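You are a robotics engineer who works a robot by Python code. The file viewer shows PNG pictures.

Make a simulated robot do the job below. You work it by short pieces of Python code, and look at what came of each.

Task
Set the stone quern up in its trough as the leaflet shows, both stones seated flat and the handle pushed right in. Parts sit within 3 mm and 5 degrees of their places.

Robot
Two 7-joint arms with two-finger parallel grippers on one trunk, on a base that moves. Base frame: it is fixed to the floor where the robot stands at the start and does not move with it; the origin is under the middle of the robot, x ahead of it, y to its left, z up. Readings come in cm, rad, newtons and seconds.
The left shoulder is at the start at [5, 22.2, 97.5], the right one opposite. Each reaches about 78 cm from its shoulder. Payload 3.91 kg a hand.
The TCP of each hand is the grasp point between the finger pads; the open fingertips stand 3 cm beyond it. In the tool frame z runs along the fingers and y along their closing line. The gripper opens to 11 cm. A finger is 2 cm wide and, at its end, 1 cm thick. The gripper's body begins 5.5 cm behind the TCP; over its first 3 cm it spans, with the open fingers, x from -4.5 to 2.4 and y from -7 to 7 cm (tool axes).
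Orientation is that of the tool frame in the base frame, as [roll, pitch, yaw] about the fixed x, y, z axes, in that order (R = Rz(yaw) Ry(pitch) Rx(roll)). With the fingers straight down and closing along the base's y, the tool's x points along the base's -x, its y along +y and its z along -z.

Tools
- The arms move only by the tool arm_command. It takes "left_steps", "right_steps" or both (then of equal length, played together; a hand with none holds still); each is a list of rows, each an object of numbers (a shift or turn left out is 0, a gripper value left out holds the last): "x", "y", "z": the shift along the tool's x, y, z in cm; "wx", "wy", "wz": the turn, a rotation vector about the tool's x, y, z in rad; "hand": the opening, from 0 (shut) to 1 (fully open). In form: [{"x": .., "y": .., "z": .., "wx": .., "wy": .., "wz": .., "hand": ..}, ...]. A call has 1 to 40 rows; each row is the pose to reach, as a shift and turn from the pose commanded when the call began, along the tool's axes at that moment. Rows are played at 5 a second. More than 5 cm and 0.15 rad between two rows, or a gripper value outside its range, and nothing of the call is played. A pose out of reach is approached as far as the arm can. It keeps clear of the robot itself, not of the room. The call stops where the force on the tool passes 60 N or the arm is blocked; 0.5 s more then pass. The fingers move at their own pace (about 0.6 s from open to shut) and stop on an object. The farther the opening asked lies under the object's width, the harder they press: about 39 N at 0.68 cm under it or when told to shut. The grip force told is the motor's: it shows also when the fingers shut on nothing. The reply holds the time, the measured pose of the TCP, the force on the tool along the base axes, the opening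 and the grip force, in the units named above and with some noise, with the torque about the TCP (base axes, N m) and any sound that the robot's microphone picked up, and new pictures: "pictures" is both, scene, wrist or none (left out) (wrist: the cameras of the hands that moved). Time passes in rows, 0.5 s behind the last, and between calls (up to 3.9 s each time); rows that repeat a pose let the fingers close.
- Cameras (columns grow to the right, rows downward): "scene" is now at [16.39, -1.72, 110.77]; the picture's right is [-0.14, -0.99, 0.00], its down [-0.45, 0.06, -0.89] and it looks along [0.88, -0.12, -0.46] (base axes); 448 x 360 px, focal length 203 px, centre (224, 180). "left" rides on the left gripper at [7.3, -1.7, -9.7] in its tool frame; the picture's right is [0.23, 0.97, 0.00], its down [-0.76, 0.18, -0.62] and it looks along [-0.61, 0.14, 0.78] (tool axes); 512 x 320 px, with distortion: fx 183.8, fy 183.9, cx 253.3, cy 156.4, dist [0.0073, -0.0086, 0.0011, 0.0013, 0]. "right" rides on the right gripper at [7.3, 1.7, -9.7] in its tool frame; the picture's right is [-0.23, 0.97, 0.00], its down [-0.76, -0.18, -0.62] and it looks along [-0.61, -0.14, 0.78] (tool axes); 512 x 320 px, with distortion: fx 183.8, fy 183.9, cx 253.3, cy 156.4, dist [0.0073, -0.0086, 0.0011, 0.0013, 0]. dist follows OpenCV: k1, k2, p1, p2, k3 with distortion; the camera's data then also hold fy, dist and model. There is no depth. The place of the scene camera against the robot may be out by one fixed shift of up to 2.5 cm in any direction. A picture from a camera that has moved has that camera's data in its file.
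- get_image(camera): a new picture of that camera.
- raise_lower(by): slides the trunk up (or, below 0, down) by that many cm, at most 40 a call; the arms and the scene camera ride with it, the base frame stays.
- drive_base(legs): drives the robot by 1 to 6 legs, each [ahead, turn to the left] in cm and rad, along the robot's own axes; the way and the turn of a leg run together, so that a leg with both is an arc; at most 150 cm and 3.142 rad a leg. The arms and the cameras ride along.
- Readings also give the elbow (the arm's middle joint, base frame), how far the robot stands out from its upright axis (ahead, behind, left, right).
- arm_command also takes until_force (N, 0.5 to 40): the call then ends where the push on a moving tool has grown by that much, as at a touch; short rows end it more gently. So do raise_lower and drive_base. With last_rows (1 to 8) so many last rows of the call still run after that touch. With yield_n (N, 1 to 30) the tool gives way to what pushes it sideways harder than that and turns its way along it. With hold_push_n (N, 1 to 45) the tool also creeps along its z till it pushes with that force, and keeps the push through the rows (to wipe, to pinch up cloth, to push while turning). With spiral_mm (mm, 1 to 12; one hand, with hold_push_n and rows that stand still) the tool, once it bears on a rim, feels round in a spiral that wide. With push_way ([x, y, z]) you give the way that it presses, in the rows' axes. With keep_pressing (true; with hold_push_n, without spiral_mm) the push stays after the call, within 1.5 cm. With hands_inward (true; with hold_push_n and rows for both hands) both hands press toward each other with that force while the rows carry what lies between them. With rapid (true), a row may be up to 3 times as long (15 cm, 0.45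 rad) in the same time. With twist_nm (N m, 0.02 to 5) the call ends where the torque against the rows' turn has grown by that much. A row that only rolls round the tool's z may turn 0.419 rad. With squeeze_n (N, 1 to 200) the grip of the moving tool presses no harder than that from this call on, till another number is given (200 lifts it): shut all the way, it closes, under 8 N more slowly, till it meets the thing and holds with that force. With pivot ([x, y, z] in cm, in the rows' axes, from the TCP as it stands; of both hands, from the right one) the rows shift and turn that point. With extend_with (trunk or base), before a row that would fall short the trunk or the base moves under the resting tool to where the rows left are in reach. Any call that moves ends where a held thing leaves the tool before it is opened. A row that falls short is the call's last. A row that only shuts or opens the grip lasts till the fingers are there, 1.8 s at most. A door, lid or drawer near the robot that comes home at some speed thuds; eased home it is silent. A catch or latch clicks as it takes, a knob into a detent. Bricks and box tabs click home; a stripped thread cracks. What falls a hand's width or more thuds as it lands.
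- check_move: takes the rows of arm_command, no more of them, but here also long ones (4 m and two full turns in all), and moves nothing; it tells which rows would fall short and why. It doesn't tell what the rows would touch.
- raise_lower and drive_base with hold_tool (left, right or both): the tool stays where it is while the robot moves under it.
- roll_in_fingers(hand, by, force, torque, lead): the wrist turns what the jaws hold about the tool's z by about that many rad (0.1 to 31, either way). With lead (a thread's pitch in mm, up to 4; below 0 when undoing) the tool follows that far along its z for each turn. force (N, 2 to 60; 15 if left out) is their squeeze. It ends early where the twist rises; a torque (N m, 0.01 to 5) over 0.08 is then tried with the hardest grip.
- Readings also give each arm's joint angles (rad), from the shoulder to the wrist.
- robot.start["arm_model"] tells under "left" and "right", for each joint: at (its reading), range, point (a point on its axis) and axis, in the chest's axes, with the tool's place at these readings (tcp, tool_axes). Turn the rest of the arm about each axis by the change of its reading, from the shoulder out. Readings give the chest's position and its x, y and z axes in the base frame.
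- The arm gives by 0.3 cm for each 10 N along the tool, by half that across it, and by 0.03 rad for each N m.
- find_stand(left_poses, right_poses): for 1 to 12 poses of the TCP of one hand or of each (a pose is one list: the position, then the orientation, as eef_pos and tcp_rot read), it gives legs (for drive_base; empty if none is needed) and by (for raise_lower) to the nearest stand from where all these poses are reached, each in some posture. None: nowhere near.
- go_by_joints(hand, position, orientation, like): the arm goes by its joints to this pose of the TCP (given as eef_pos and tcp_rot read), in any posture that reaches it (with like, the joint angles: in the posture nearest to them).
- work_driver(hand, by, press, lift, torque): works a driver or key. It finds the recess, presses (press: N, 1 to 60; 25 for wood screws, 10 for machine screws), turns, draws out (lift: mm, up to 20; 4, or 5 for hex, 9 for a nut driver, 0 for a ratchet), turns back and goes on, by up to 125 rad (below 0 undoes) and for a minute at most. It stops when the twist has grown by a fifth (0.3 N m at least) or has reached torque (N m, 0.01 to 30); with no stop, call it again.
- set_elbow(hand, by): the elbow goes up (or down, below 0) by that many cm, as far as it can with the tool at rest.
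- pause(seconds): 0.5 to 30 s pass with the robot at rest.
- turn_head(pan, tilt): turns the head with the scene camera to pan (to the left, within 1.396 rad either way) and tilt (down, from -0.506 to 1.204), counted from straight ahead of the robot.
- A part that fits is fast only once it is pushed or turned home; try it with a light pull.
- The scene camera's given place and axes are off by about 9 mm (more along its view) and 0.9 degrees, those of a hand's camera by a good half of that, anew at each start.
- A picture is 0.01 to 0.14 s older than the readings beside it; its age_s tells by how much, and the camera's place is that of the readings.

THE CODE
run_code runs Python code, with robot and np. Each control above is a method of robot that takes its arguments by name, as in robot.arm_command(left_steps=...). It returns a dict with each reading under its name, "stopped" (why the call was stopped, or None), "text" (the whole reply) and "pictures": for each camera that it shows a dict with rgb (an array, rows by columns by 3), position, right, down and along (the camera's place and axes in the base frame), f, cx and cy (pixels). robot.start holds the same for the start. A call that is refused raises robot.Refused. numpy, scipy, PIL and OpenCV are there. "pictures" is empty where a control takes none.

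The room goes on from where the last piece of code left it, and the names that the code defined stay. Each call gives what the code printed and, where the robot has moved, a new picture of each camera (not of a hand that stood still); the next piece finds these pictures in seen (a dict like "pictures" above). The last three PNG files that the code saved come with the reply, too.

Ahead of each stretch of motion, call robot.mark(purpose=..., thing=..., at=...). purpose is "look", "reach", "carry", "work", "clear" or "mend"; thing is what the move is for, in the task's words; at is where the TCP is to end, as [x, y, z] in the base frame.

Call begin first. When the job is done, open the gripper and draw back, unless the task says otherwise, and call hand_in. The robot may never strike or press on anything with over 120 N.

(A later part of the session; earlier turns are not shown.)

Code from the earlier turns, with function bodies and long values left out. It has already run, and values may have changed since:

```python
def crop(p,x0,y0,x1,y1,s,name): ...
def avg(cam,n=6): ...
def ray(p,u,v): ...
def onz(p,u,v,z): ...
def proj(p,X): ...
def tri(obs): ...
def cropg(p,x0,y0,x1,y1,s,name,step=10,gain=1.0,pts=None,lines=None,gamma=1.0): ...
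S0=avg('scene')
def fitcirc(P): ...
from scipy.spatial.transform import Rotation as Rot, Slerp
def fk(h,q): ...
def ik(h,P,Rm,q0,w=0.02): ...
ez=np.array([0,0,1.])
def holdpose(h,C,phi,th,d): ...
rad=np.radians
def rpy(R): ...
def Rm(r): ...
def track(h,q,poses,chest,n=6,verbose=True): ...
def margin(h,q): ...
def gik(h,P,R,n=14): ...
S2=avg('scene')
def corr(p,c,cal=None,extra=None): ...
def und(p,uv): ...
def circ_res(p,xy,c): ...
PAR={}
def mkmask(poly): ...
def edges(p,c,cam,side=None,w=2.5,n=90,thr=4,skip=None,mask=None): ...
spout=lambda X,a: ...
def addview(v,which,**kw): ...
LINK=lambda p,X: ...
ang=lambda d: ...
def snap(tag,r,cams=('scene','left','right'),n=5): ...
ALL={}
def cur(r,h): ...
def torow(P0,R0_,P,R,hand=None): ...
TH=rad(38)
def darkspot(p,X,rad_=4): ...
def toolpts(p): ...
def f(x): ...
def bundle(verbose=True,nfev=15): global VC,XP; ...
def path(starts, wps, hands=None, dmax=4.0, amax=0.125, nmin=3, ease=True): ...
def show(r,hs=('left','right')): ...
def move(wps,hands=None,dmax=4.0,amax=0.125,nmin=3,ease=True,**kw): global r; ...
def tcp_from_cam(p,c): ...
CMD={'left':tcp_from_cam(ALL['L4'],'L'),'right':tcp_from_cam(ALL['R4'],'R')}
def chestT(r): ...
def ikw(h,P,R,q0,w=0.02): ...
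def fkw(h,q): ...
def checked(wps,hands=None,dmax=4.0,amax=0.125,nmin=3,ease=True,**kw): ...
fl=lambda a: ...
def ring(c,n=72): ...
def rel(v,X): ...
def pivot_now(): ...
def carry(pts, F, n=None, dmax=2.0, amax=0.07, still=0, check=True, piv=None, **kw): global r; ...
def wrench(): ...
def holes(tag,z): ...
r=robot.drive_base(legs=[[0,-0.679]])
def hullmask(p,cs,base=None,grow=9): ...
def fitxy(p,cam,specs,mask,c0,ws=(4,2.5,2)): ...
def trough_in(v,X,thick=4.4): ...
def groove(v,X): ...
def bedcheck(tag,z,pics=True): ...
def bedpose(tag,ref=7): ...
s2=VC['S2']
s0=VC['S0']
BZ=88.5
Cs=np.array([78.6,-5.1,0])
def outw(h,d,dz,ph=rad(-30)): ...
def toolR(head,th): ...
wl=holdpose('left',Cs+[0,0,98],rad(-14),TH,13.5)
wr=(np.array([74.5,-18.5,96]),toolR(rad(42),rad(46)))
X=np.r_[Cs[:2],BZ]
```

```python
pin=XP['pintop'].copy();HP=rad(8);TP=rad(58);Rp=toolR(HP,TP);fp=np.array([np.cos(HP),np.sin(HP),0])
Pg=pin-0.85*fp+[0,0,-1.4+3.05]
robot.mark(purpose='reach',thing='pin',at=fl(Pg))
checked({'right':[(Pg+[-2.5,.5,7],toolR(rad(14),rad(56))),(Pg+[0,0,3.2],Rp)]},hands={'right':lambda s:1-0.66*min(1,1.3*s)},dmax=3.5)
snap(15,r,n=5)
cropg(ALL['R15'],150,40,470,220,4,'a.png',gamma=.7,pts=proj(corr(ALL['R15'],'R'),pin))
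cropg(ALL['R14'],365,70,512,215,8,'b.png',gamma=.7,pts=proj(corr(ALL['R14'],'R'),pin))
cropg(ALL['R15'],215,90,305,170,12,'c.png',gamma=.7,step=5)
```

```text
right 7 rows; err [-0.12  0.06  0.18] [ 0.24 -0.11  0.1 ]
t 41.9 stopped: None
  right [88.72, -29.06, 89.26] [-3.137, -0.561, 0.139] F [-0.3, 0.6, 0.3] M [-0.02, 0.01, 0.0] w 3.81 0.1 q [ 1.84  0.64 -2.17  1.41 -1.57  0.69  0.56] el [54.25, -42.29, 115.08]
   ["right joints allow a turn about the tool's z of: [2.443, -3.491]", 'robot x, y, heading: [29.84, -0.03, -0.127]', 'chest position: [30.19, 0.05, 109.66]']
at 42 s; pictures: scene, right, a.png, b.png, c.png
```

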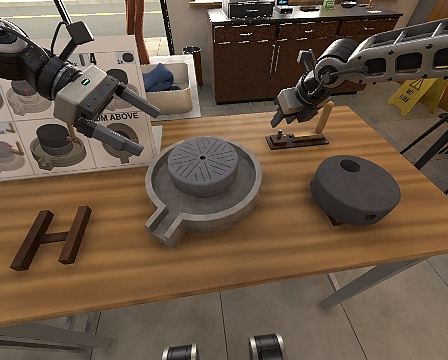

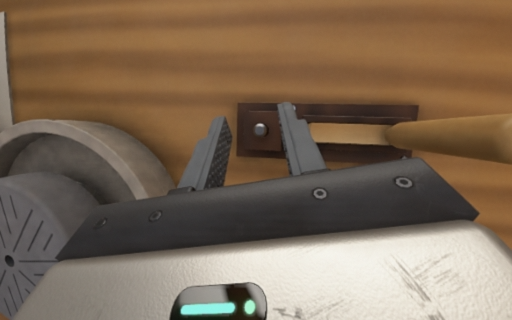

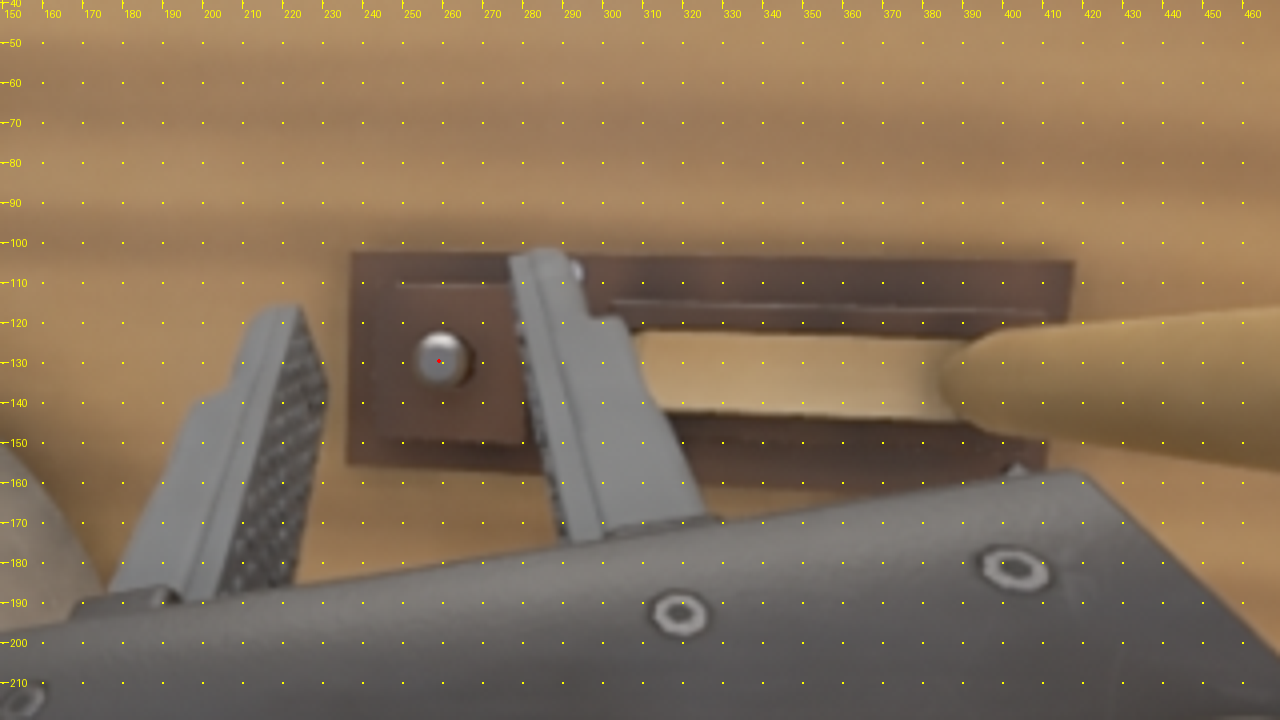

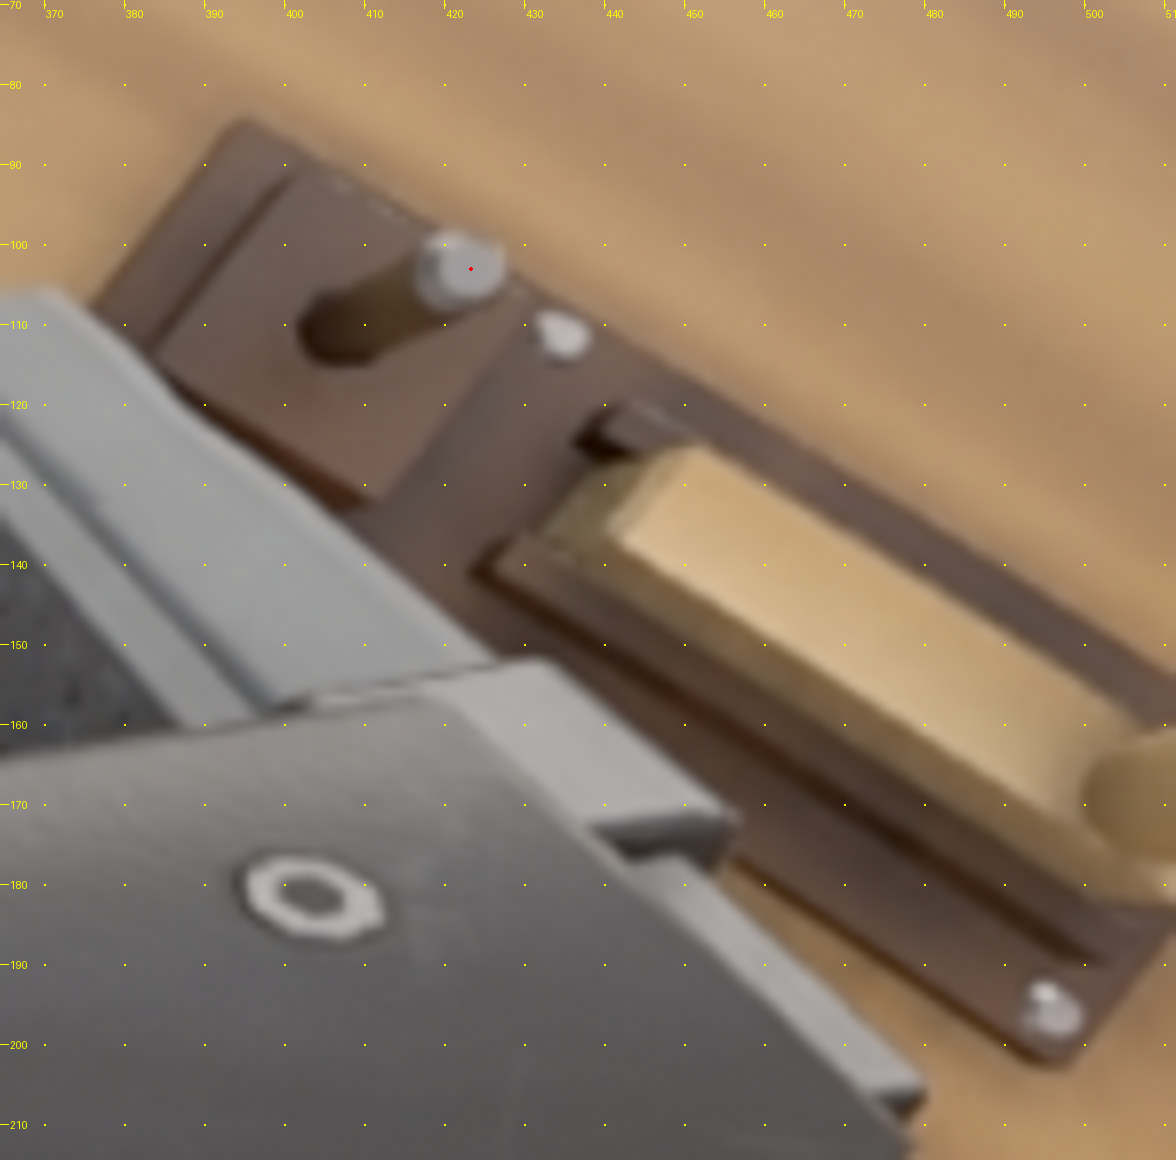

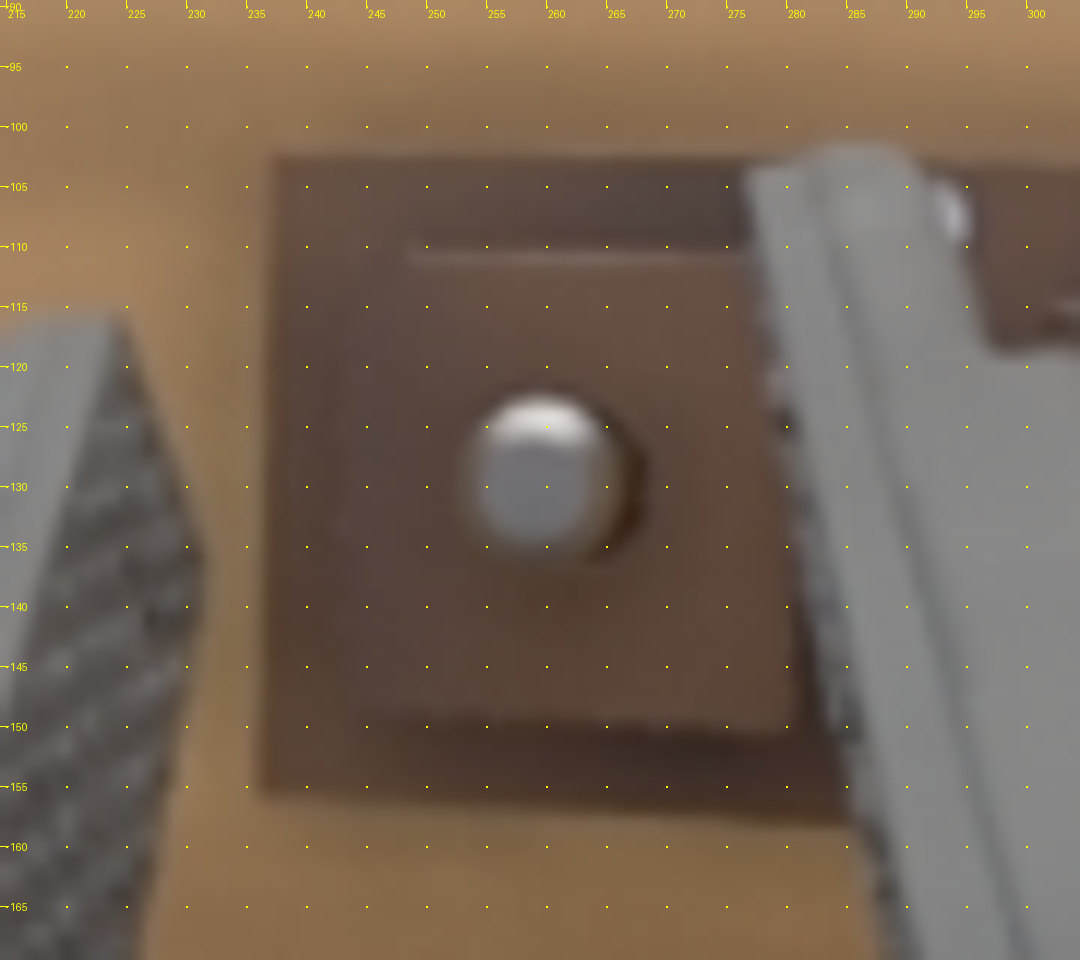

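```python
pin,e=tri([(corr(ALL['R15'],'R'),259.2,129.8),(corr(ALL['R14'],'R'),423.2,102.7),(VC['S2'],310.8,134.5)]);print(pin,e)
pin=onz(corr(ALL['R15'],'R'),259.2,129.8,pin[2])
def sync(h,v):
    P,R=tcp_from_cam(ALL[v],v[0]);print('sync',h,P-CMD[h][0],np.degrees(Rot.from_matrix(R@CMD[h][1].T).as_rotvec()));CMD[h]=(P,R)
sync('right','R15')
Pg=pin-0.85*fp+[0,0,-1.35+3.05]
checked({'right':[(Pg,Rp)]},hands={'right':lambda s:0.34-0.1*s},dmax=1.2)
r=robot.arm_command(right_steps=[dict(x=0.,hand=0.0)]*2);show(r,['right'])
snap(16,r,('right',),n=5)
PIN_T=rel('R16',pin);PIN_AX=tcp_from_cam(ALL['R16'],'R')[1].T@(-ez);print(PIN_T,PIN_AX)
if 0.8<r['right_gripper_width']<1.4:
    robot.mark(purpose='carry',thing='pin',at=[77.8,-5.3,92.0])
    checked({'right':[(Pg+[0,0,3.5],Rp)]},dmax=1.2)
    snap(17,r,('right','scene'),n=5)
    cropg(ALL['R17'],205,90,305,180,10,'a.png',gamma=.7,step=5)
    cropg(ALL['S17'],255,95,325,155,14,'b.png',gamma=.7,step=5)
```

```text
[ 89.71 -28.96  84.21] [0.06, 0.02, 0.06]
sync right [-0.1   0.08  0.01] [ 0.27 -0.21 -0.03]
right 3 rows; err [0.11 0.12 0.02] [-0.14  0.12  0.  ]
t 42.9 stopped: None
  right [88.94, -29.01, 85.93] [3.139, -0.556, 0.141] F [-0.6, -0.8, 0.3] M [0.01, -0.01, 0.02] w 2.59 0.1 q [ 1.78  0.62 -2.18  1.37 -1.62  0.64  0.59] el [55.29, -41.67, 113.75]
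   ["right joints allow a turn about the tool's z of: [2.443, -3.491]", 'robot x, y, heading: [29.85, -0.04, -0.127]', 'chest position: [30.2, 0.04, 109.66]']
t 43.6 stopped: None
  right [89.03, -29.14, 85.91] [3.139, -0.556, 0.141] F [0.3, -0.4, 0.2] M [-0.01, 0.02, 0.03] w 1.05 39.0 q [ 1.78  0.62 -2.18  1.37 -1.62  0.64  0.58] el [55.29, -41.67, 113.75]
   ["right joints allow a turn about the tool's z of: [2.443, -3.491]", 'robot x, y, heading: [29.85, -0.03, -0.127]', 'chest position: [30.2, 0.04, 109.66]']
[-0.21 -0.08  1.77] [-0.53 -0.    0.85]
right 3 rows; err [ 0.15 -0.    0.14] [-0.14  0.12  0.  ]
t 44.6 stopped: None
  right [88.98, -29.13, 89.55] [3.139, -0.556, 0.141] F [0.5, 0.5, -0.8] M [0.0, -0.03, -0.02] w 1.05 39.0 q [ 1.84  0.64 -2.15  1.4  -1.57  0.71  0.55] el [54.17, -42.01, 115.12]
   ["right joints allow a turn about the tool's z of: [2.443, -3.491]", 'robot x, y, heading: [29.84, -0.04, -0.127]', 'chest position: [30.2, 0.04, 109.66]']
at 45 s; pictures: scene, right, a.png, b.png
```

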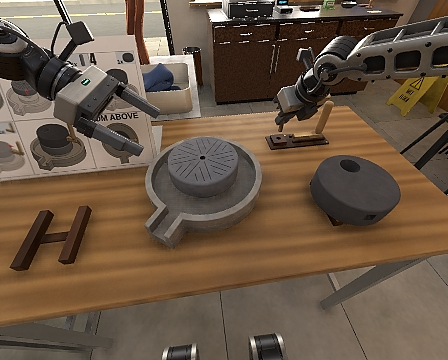

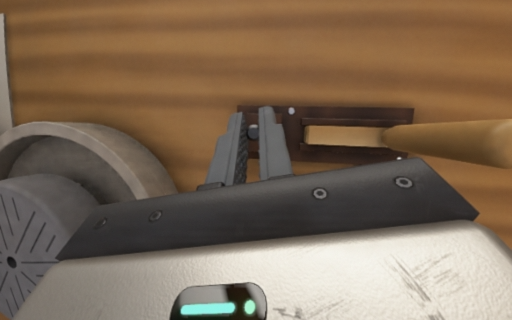

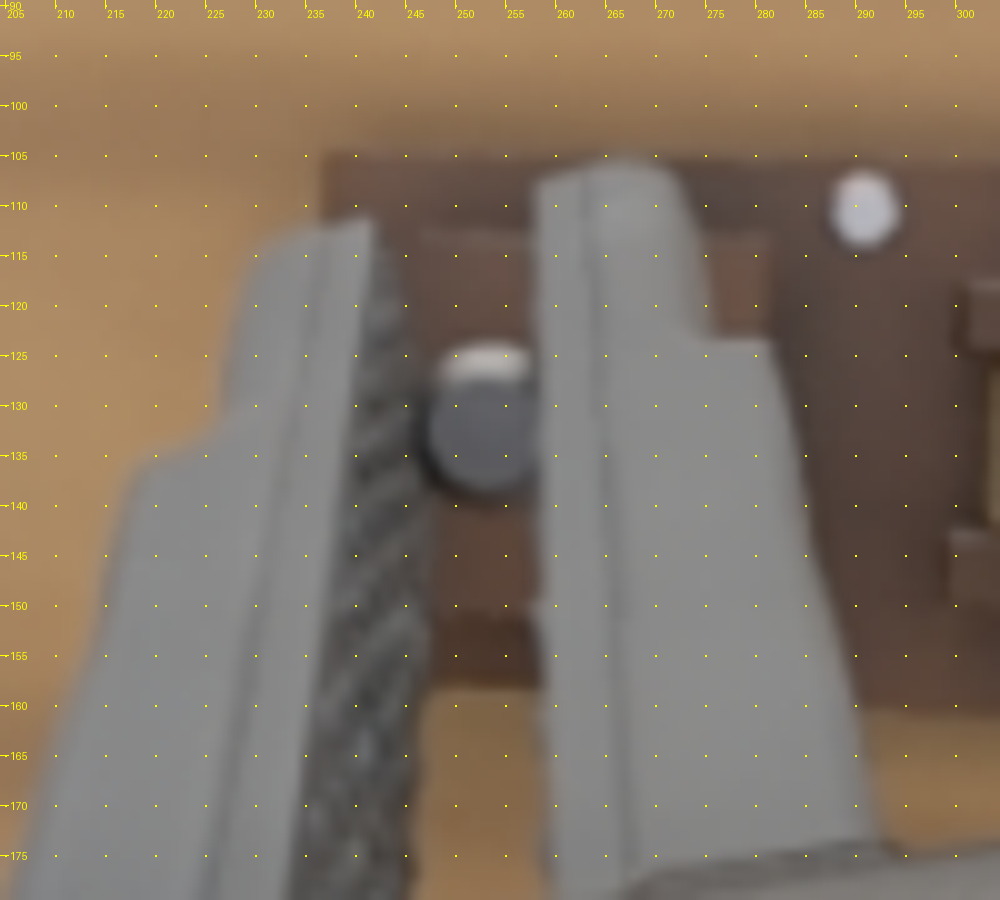

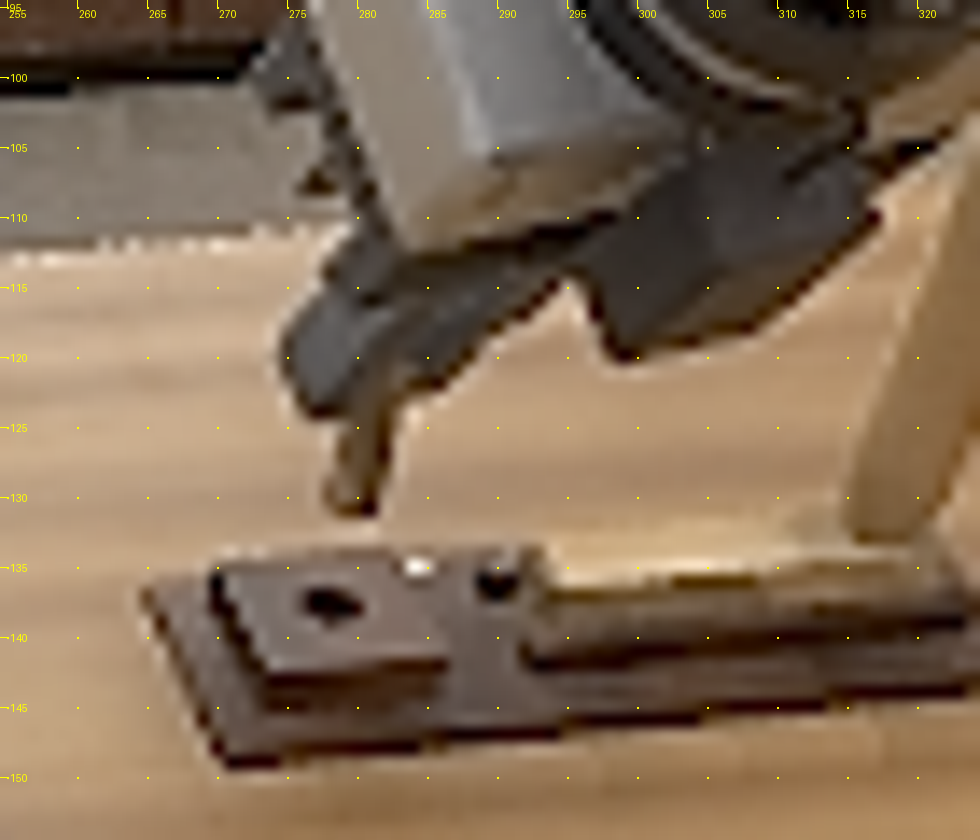

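```python
PIN_T[1]=0
P,R=tcp_from_cam(ALL['R17'],'R');top=P+R@PIN_T
ps=corr(ALL['S17'],'S')
for Lp in(3.6,4,4.4): print(Lp,proj(ps,top+Lp*R@PIN_AX))
print('block hole',proj(ps,[pin[0],pin[1],81.2]),'top in R',proj(corr(ALL['R17'],'R'),top))
LP=4.1
Rq=Rot.from_euler('z',rad(14)).as_matrix()@tcp_from_cam(ALL['R16'],'R')[1]
Hs=np.array([78.65,-5.03,BZ])
Pq=Hs+[0,0,LP+0.8]-Rq@PIN_T
robot.mark(purpose='carry',thing='pin',at=fl(Pq-[0,0,3]))
checked({'right':[(np.array([84.5,-19,95.5]),toolR(rad(14),TP)),(Pq+[.6,-1.5,1.0],toolR(rad(21),TP)),(Pq,Rq)]},dmax=3.5)
snap(18,r,n=5)
P,R=tcp_from_cam(ALL['R18'],'R');top=P+R@PIN_T;tip=top+LP*R@PIN_AX;print(top,tip)
for v,nm,w,s_ in(('R18','a.png',40,12),('L18','b.png',35,14),('S18','c.png',25,20)):
    p=corr(ALL[v],v[0]);u,vv=proj(p,tip)[0].astype(int)
    cropg(p,u-w,max(0,vv-w),u+w,vv+w,s_,nm,gamma=.8,step=5,pts=proj(p,[top,tip,Hs]))
```

```text
3.6 [[280.31 130.38]]
4 [[280.03 131.56]]
4.4 [[279.76 132.72]]
block hole [[278.16 139.09]] top in R [[253.52 131.84]]
right 9 rows; err [ 0.08 -0.08 -0.26] [-0.35  0.28 -0.11]
t 46.9 stopped: None
  right [78.03, -5.39, 94.75] [3.136, -0.55, 0.385] F [0.0, -0.2, 0.5] M [-0.03, -0.04, -0.02] w 1.05 39.1 q [ 2.03  0.31 -2.04  1.83 -1.74  0.86  1.11] el [57.42, -33.67, 121.6]
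   ["right joints allow a turn about the tool's z of: [1.92, -4.014]", 'robot x, y, heading: [29.84, -0.03, -0.127]', 'chest position: [30.2, 0.04, 109.68]']
[78.65 -5.2  93.1 ] [78.63 -5.23 89.  ]
at 47 s; pictures: scene, right, a.png, b.png, c.png
```

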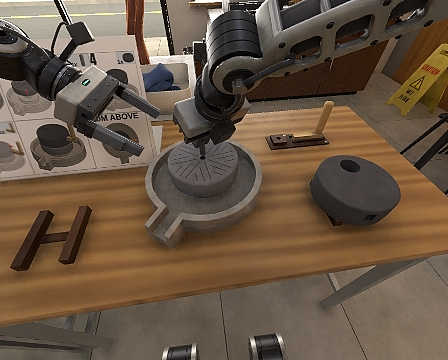

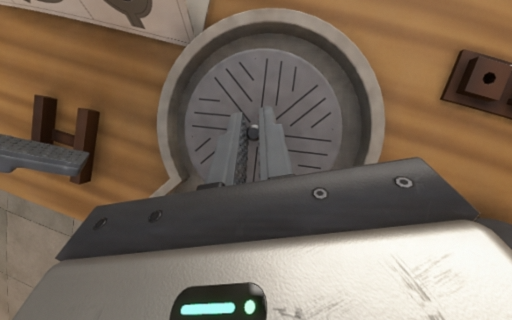

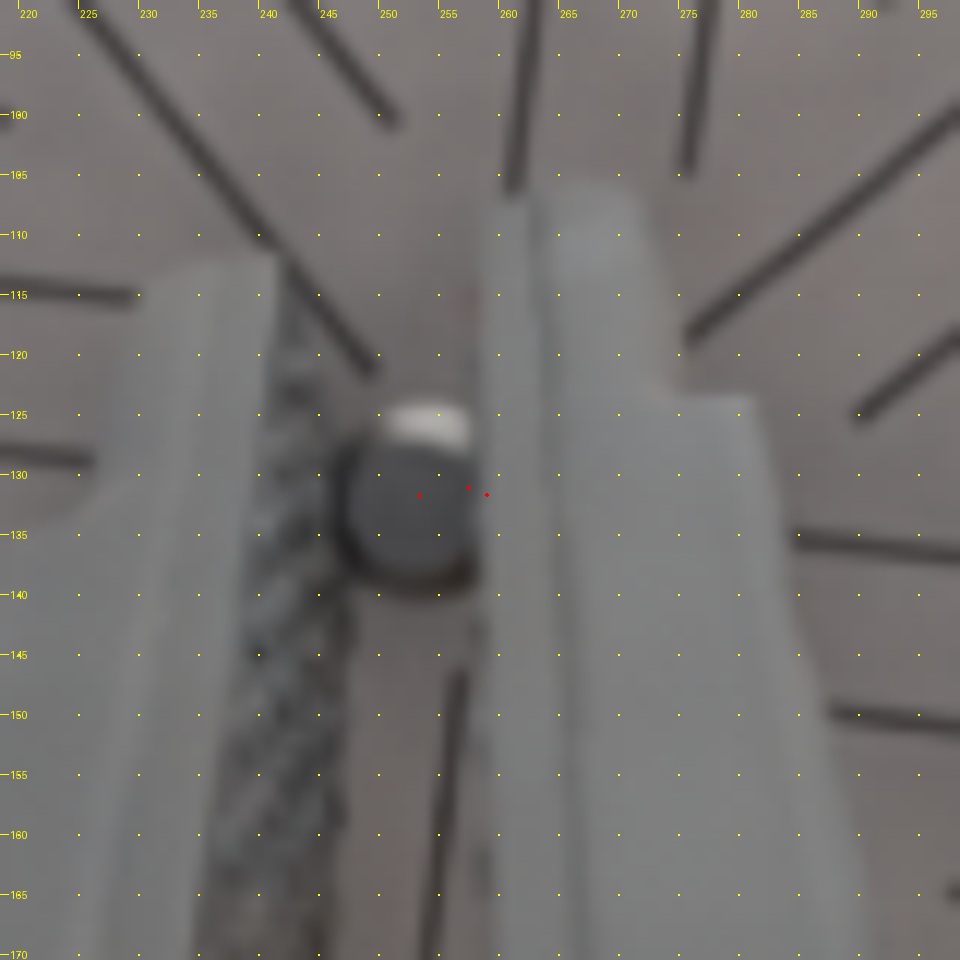

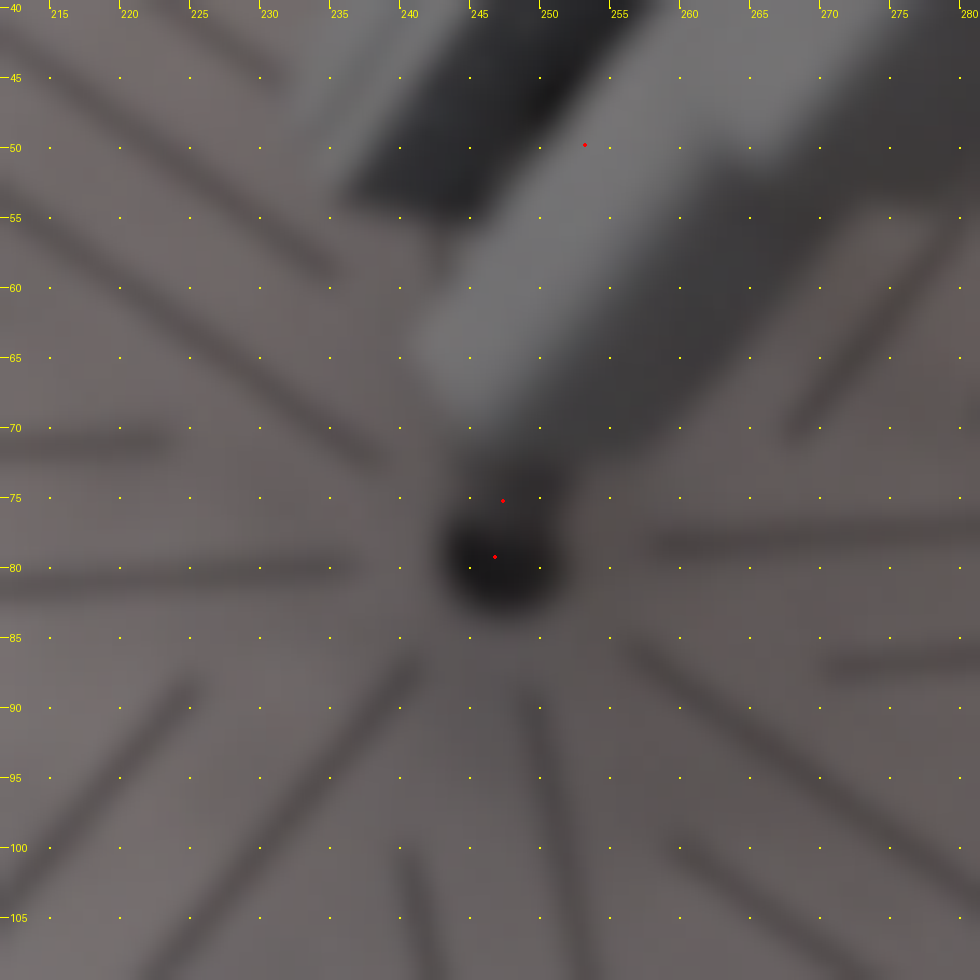

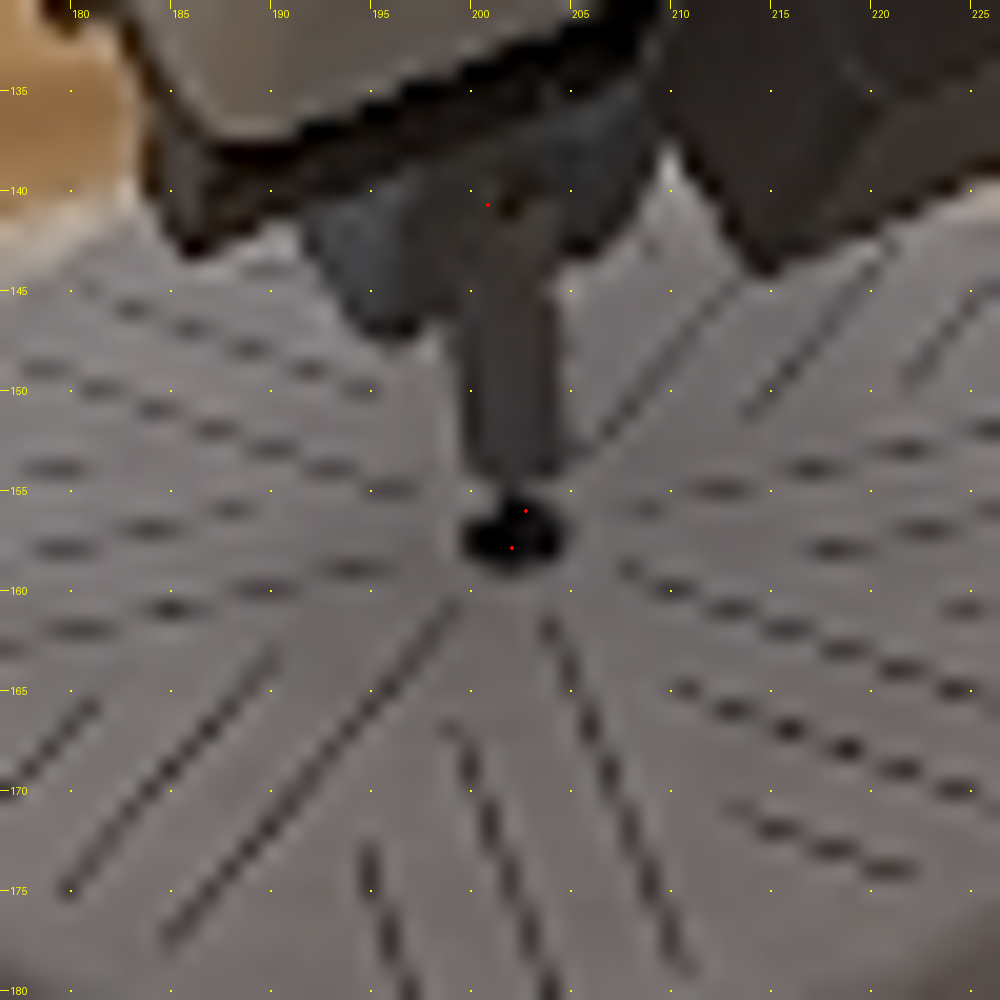

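```python
sync('right','R18');LP=3.6
P0=CMD['right'][0].copy();d=np.array([-0.08,0.0,0])
robot.mark(purpose='work',thing='pin',at=fl(P0+d-[0,0,3]))
checked({'right':[(P0+d-[0,0,.6],Rq),(P0+d-[0,0,3.25],Rq)]},dmax=.45,until_force=8)
snap(19,r,n=4)
P,R=tcp_from_cam(ALL['R19'],'R');top=P+R@PIN_T;tip=top+LP*R@PIN_AX;print(P,top,tip)
for v,nm,w,s_ in(('R19','a.png',40,10),('S19','c.png',25,16)):
    p=corr(ALL[v],v[0]);u,vv=proj(p,Hs)[0].astype(int)
    cropg(p,u-w,max(0,vv-w),u+w,vv+w,s_,nm,gamma=.8,step=5,pts=proj(p,[top,Hs]))
```

```text
sync right [ 0.01 -0.16 -0.3 ] [-0.38  0.24 -0.03]
right 8 rows; err [0.1  0.18 0.54] [ 0.06 -0.36 -0.08]
t 48.8 stopped: None
  right [77.98, -5.29, 92.01] [3.139, -0.563, 0.384] F [-2.4, 0.8, 4.3] M [-0.01, 0.09, -0.01] w 1.05 39.3 q [ 1.97  0.3  -2.08  1.84 -1.86  0.83  1.19] el [58.26, -33.23, 119.65]
   ["right joints allow a turn about the tool's z of: [1.92, -4.363]", 'robot x, y, heading: [29.84, -0.04, -0.127]', 'chest position: [30.23, 0.05, 109.73]']
[77.98 -5.42 91.94] [78.69 -5.14 90.33] [78.72 -5.13 86.73]
at 49 s; pictures: scene, right, a.png, c.png
```

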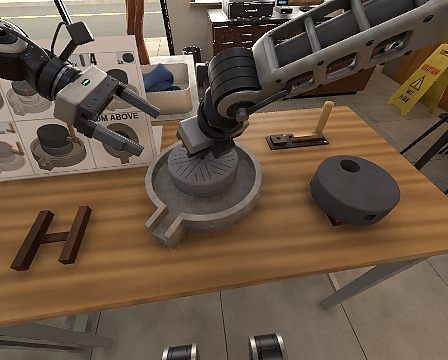

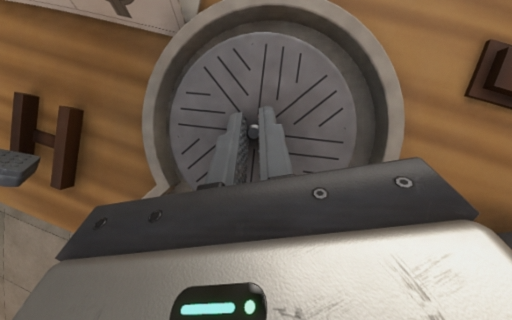

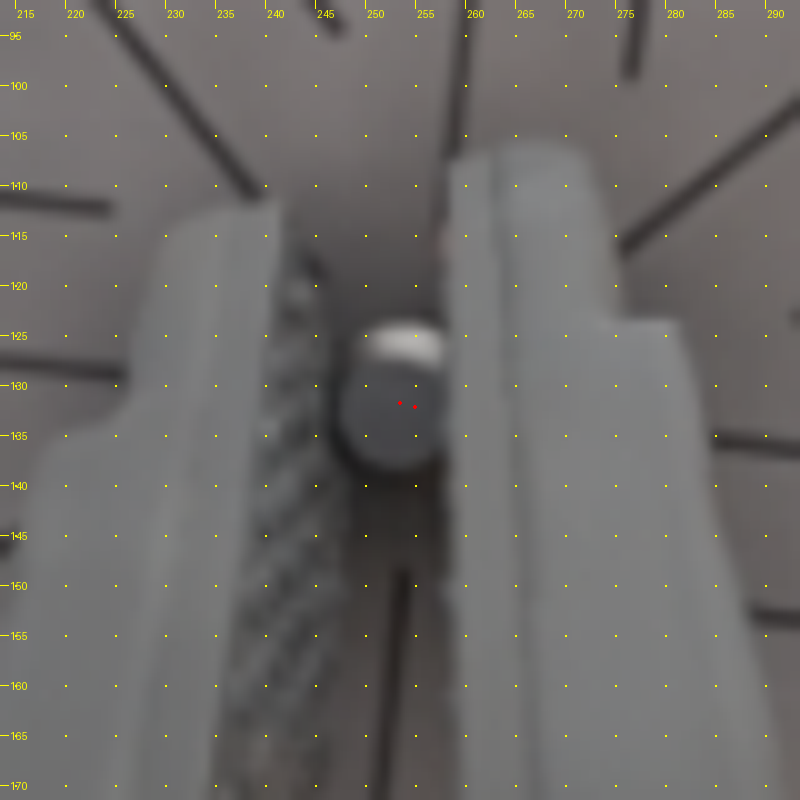

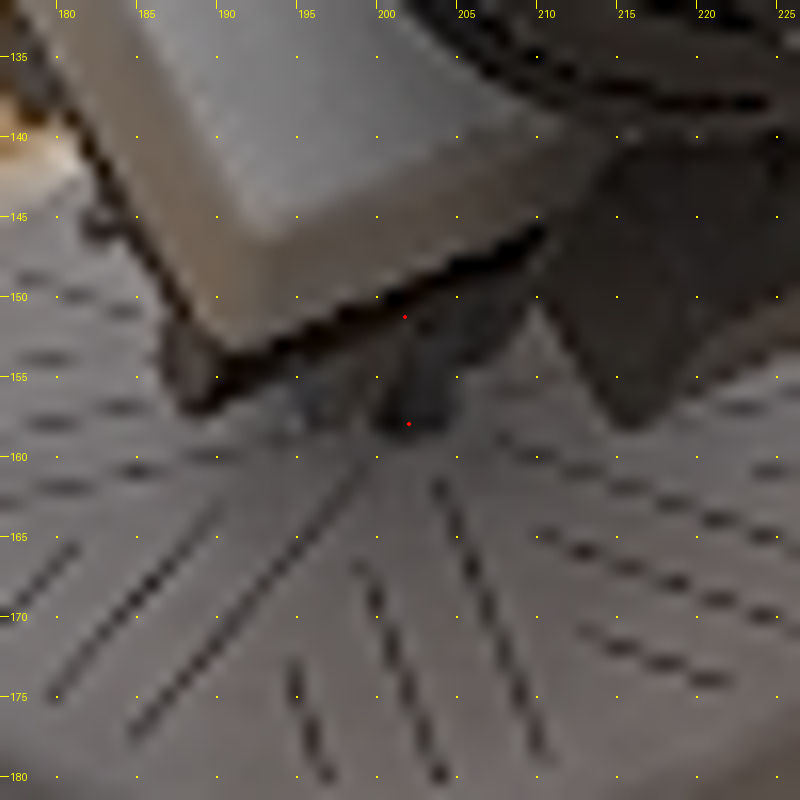

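```python
checked({'right':[(CMD['right'][0]+[-0.05,0,-0.5],Rq)]},dmax=.2,until_force=12)
snap(20,r,('right',),n=4)
P,R=tcp_from_cam(ALL['R20'],'R');top=P+R@PIN_T;print(P,top)
cropg(ALL['R20'],214,92,294,172,10,'a.png',gamma=.8,step=5)
```

```text
right 3 rows; err [0.11 0.19 1.03] [ 0.12 -0.77 -0.08]
t 49.6 stopped: None
  right [77.94, -5.28, 92.0] [3.137, -0.57, 0.385] F [-2.6, -1.3, 14.4] M [-0.06, 0.04, -0.03] w 1.05 38.8 q [ 1.96  0.3  -2.08  1.84 -1.87  0.83  1.21] el [58.26, -33.23, 119.65]
   ["right joints allow a turn about the tool's z of: [2.618, -4.363]", 'robot x, y, heading: [29.84, -0.04, -0.127]', 'chest position: [30.19, 0.05, 109.73]']
[77.91 -5.35 91.89] [78.63 -5.06 90.29]
at 50 s; pictures: scene, a.png
```

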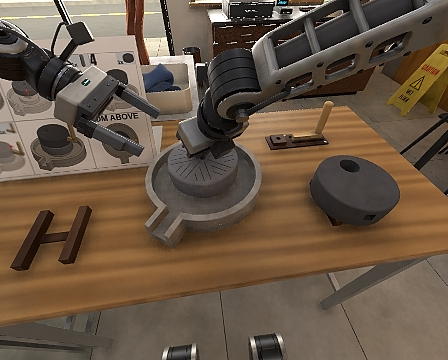

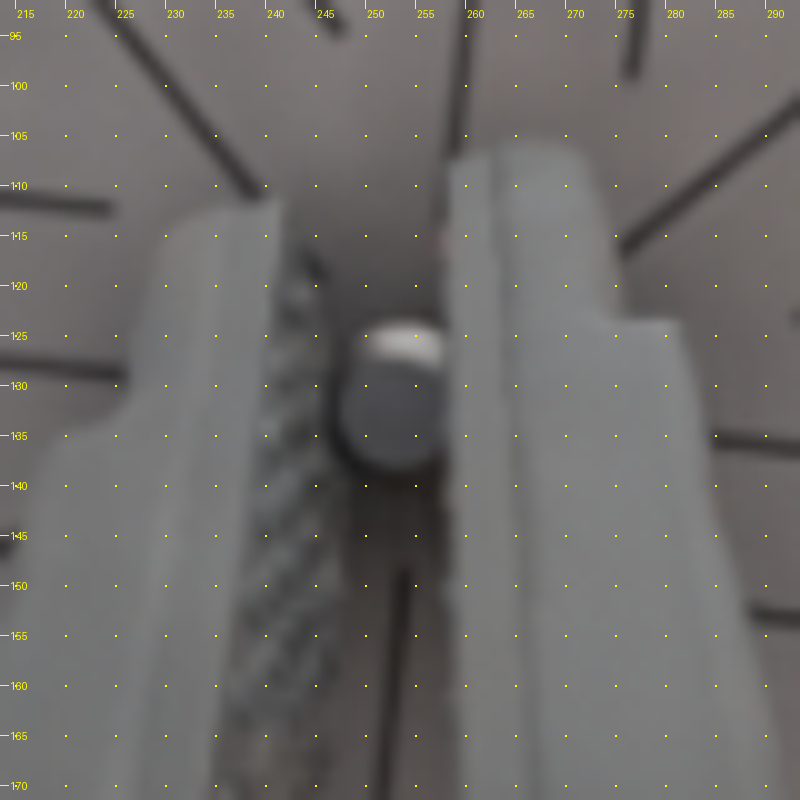

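```python
Cr=np.array([PAR['rx'],PAR['ry'],0]);PHR=rad(-42);turn=-0.59
O=np.array([30.25,0.02,0]);Rz=lambda a:Rot.from_euler('z',a).as_matrix()
def back(pose): return O+Rz(-turn)@(pose[0]-O),Rz(-turn)@pose[1]
W={h:back(holdpose(h,Cr+[0,0,97.5],PHR,TH,12.5)) for h in CMD}
robot.mark(purpose='clear',thing='pin',at=fl(W['right'][0]))
P0,R0_=CMD['right']
rows=[torow(P0,R0_,P0+[0,0,.7],R0_,0.25),torow(P0,R0_,P0+[0,0,.9],R0_,0.35),torow(P0,R0_,P0+[0,0,1.0],R0_,0.4)]
r=robot.arm_command(right_steps=rows);show(r,['right']);CMD['right']=(P0+[0,0,1.0],R0_)
assert r['right_gripper_width']>3
robot.mark(purpose='reach',thing='runner stone',at=fl(holdpose('right',Cr+[0,0,85.8],PHR,TH,8.9)[0]))
Pl,Rl=CMD['left']
checked({'right':[(P0+[0,-.3,4.5],R0_),W['right']],'left':[(Pl+0.2*(W['left'][0]-Pl),Rl),W['left']]},hands={'right':lambda s:min(1,.4+.8*s)},dmax=3)
snap(21,r,n=4)
h0=ang(r['chest axes'][0])
r=robot.drive_base(legs=[[0,turn]]);show(r)
snap(22,r,n=5)
for h in CMD: CMD[h]=tcp_from_cam(ALL[h[0].upper()+'22'],h[0].upper())
cropg(ALL['R21'],170,10,330,150,7,'a.png',gamma=.8)
cropg(ALL['S21'],160,125,250,205,12,'b.png',gamma=.8)
cropg(ALL['L21'],170,10,330,150,7,'c.png',gamma=.8)
```

```text
t 50.5 stopped: None
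  right [78.0, -5.33, 92.21] [3.14, -0.563, 0.389] F [0.4, -0.5, 0.1] M [0.04, -0.01, 0.02] w 4.39 0.1 q [ 1.97  0.31 -2.07  1.84 -1.85  0.83  1.18] el [58.33, -33.52, 120.03]
   ["right joints allow a turn about the tool's z of: [1.92, -4.189]", 'robot x, y, heading: [29.85, -0.03, -0.127]', 'chest position: [30.27, 0.09, 109.81]']
right 11 rows; err [0.11 0.11 0.38] [ 0.38 -0.39  0.44]
left 11 rows; err [ 0.09 -0.17  0.12] [-0.17  0.19 -0.16]
t 53.1 stopped: None
  right [77.88, -21.5, 97.88] [3.132, -0.915, 1.443] F [0.4, 0.1, 0.6] M [-0.01, -0.01, -0.05] w 10.96 0.1 q [ 1.54  0.92 -1.54  1.5  -0.77  1.11 -1.18] el [49.4, -47.41, 109.28]
  left [81.42, 2.96, 97.62] [3.137, -0.911, -1.713] F [-0.3, 0.6, 0.1] M [-0.02, -0.03, -0.01] w 11.02 0.1 q [ 1.63  0.78 -1.67  1.49 -0.72  1.   -1.15] el [62.82, 37.82, 110.73]
   ["left joints allow a turn about the tool's z of: [1.92, -4.712]", "right joints allow a turn about the tool's z of: [4.712, -1.92]", 'robot x, y, heading: [29.84, -0.03, -0.127]', 'chest position: [30.24, -0.0, 109.7]']
t 55.2 stopped: None
  left [74.43, -26.37, 97.6] [3.136, -0.91, -2.309] F [-0.5, 0.2, 0.1] M [0.03, 0.0, 0.0] w 11.02 0.1 q [ 1.63  0.78 -1.67  1.49 -0.72  1.   -1.15] el [78.27, 12.96, 110.96]
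  right [57.69, -44.46, 97.75] [3.134, -0.913, 0.843] F [0.4, -0.6, 0.9] M [0.0, 0.0, 0.01] w 10.96 0.1 q [ 1.54  0.92 -1.54  1.5  -0.77  1.11 -1.18] el [19.11, -50.22, 109.35]
   ['robot x, y, heading: [30.46, 0.25, -0.721]', 'chest position: [30.26, 0.01, 109.7]']
at 55 s; pictures: scene, right, left, a.png, b.png, c.png
```

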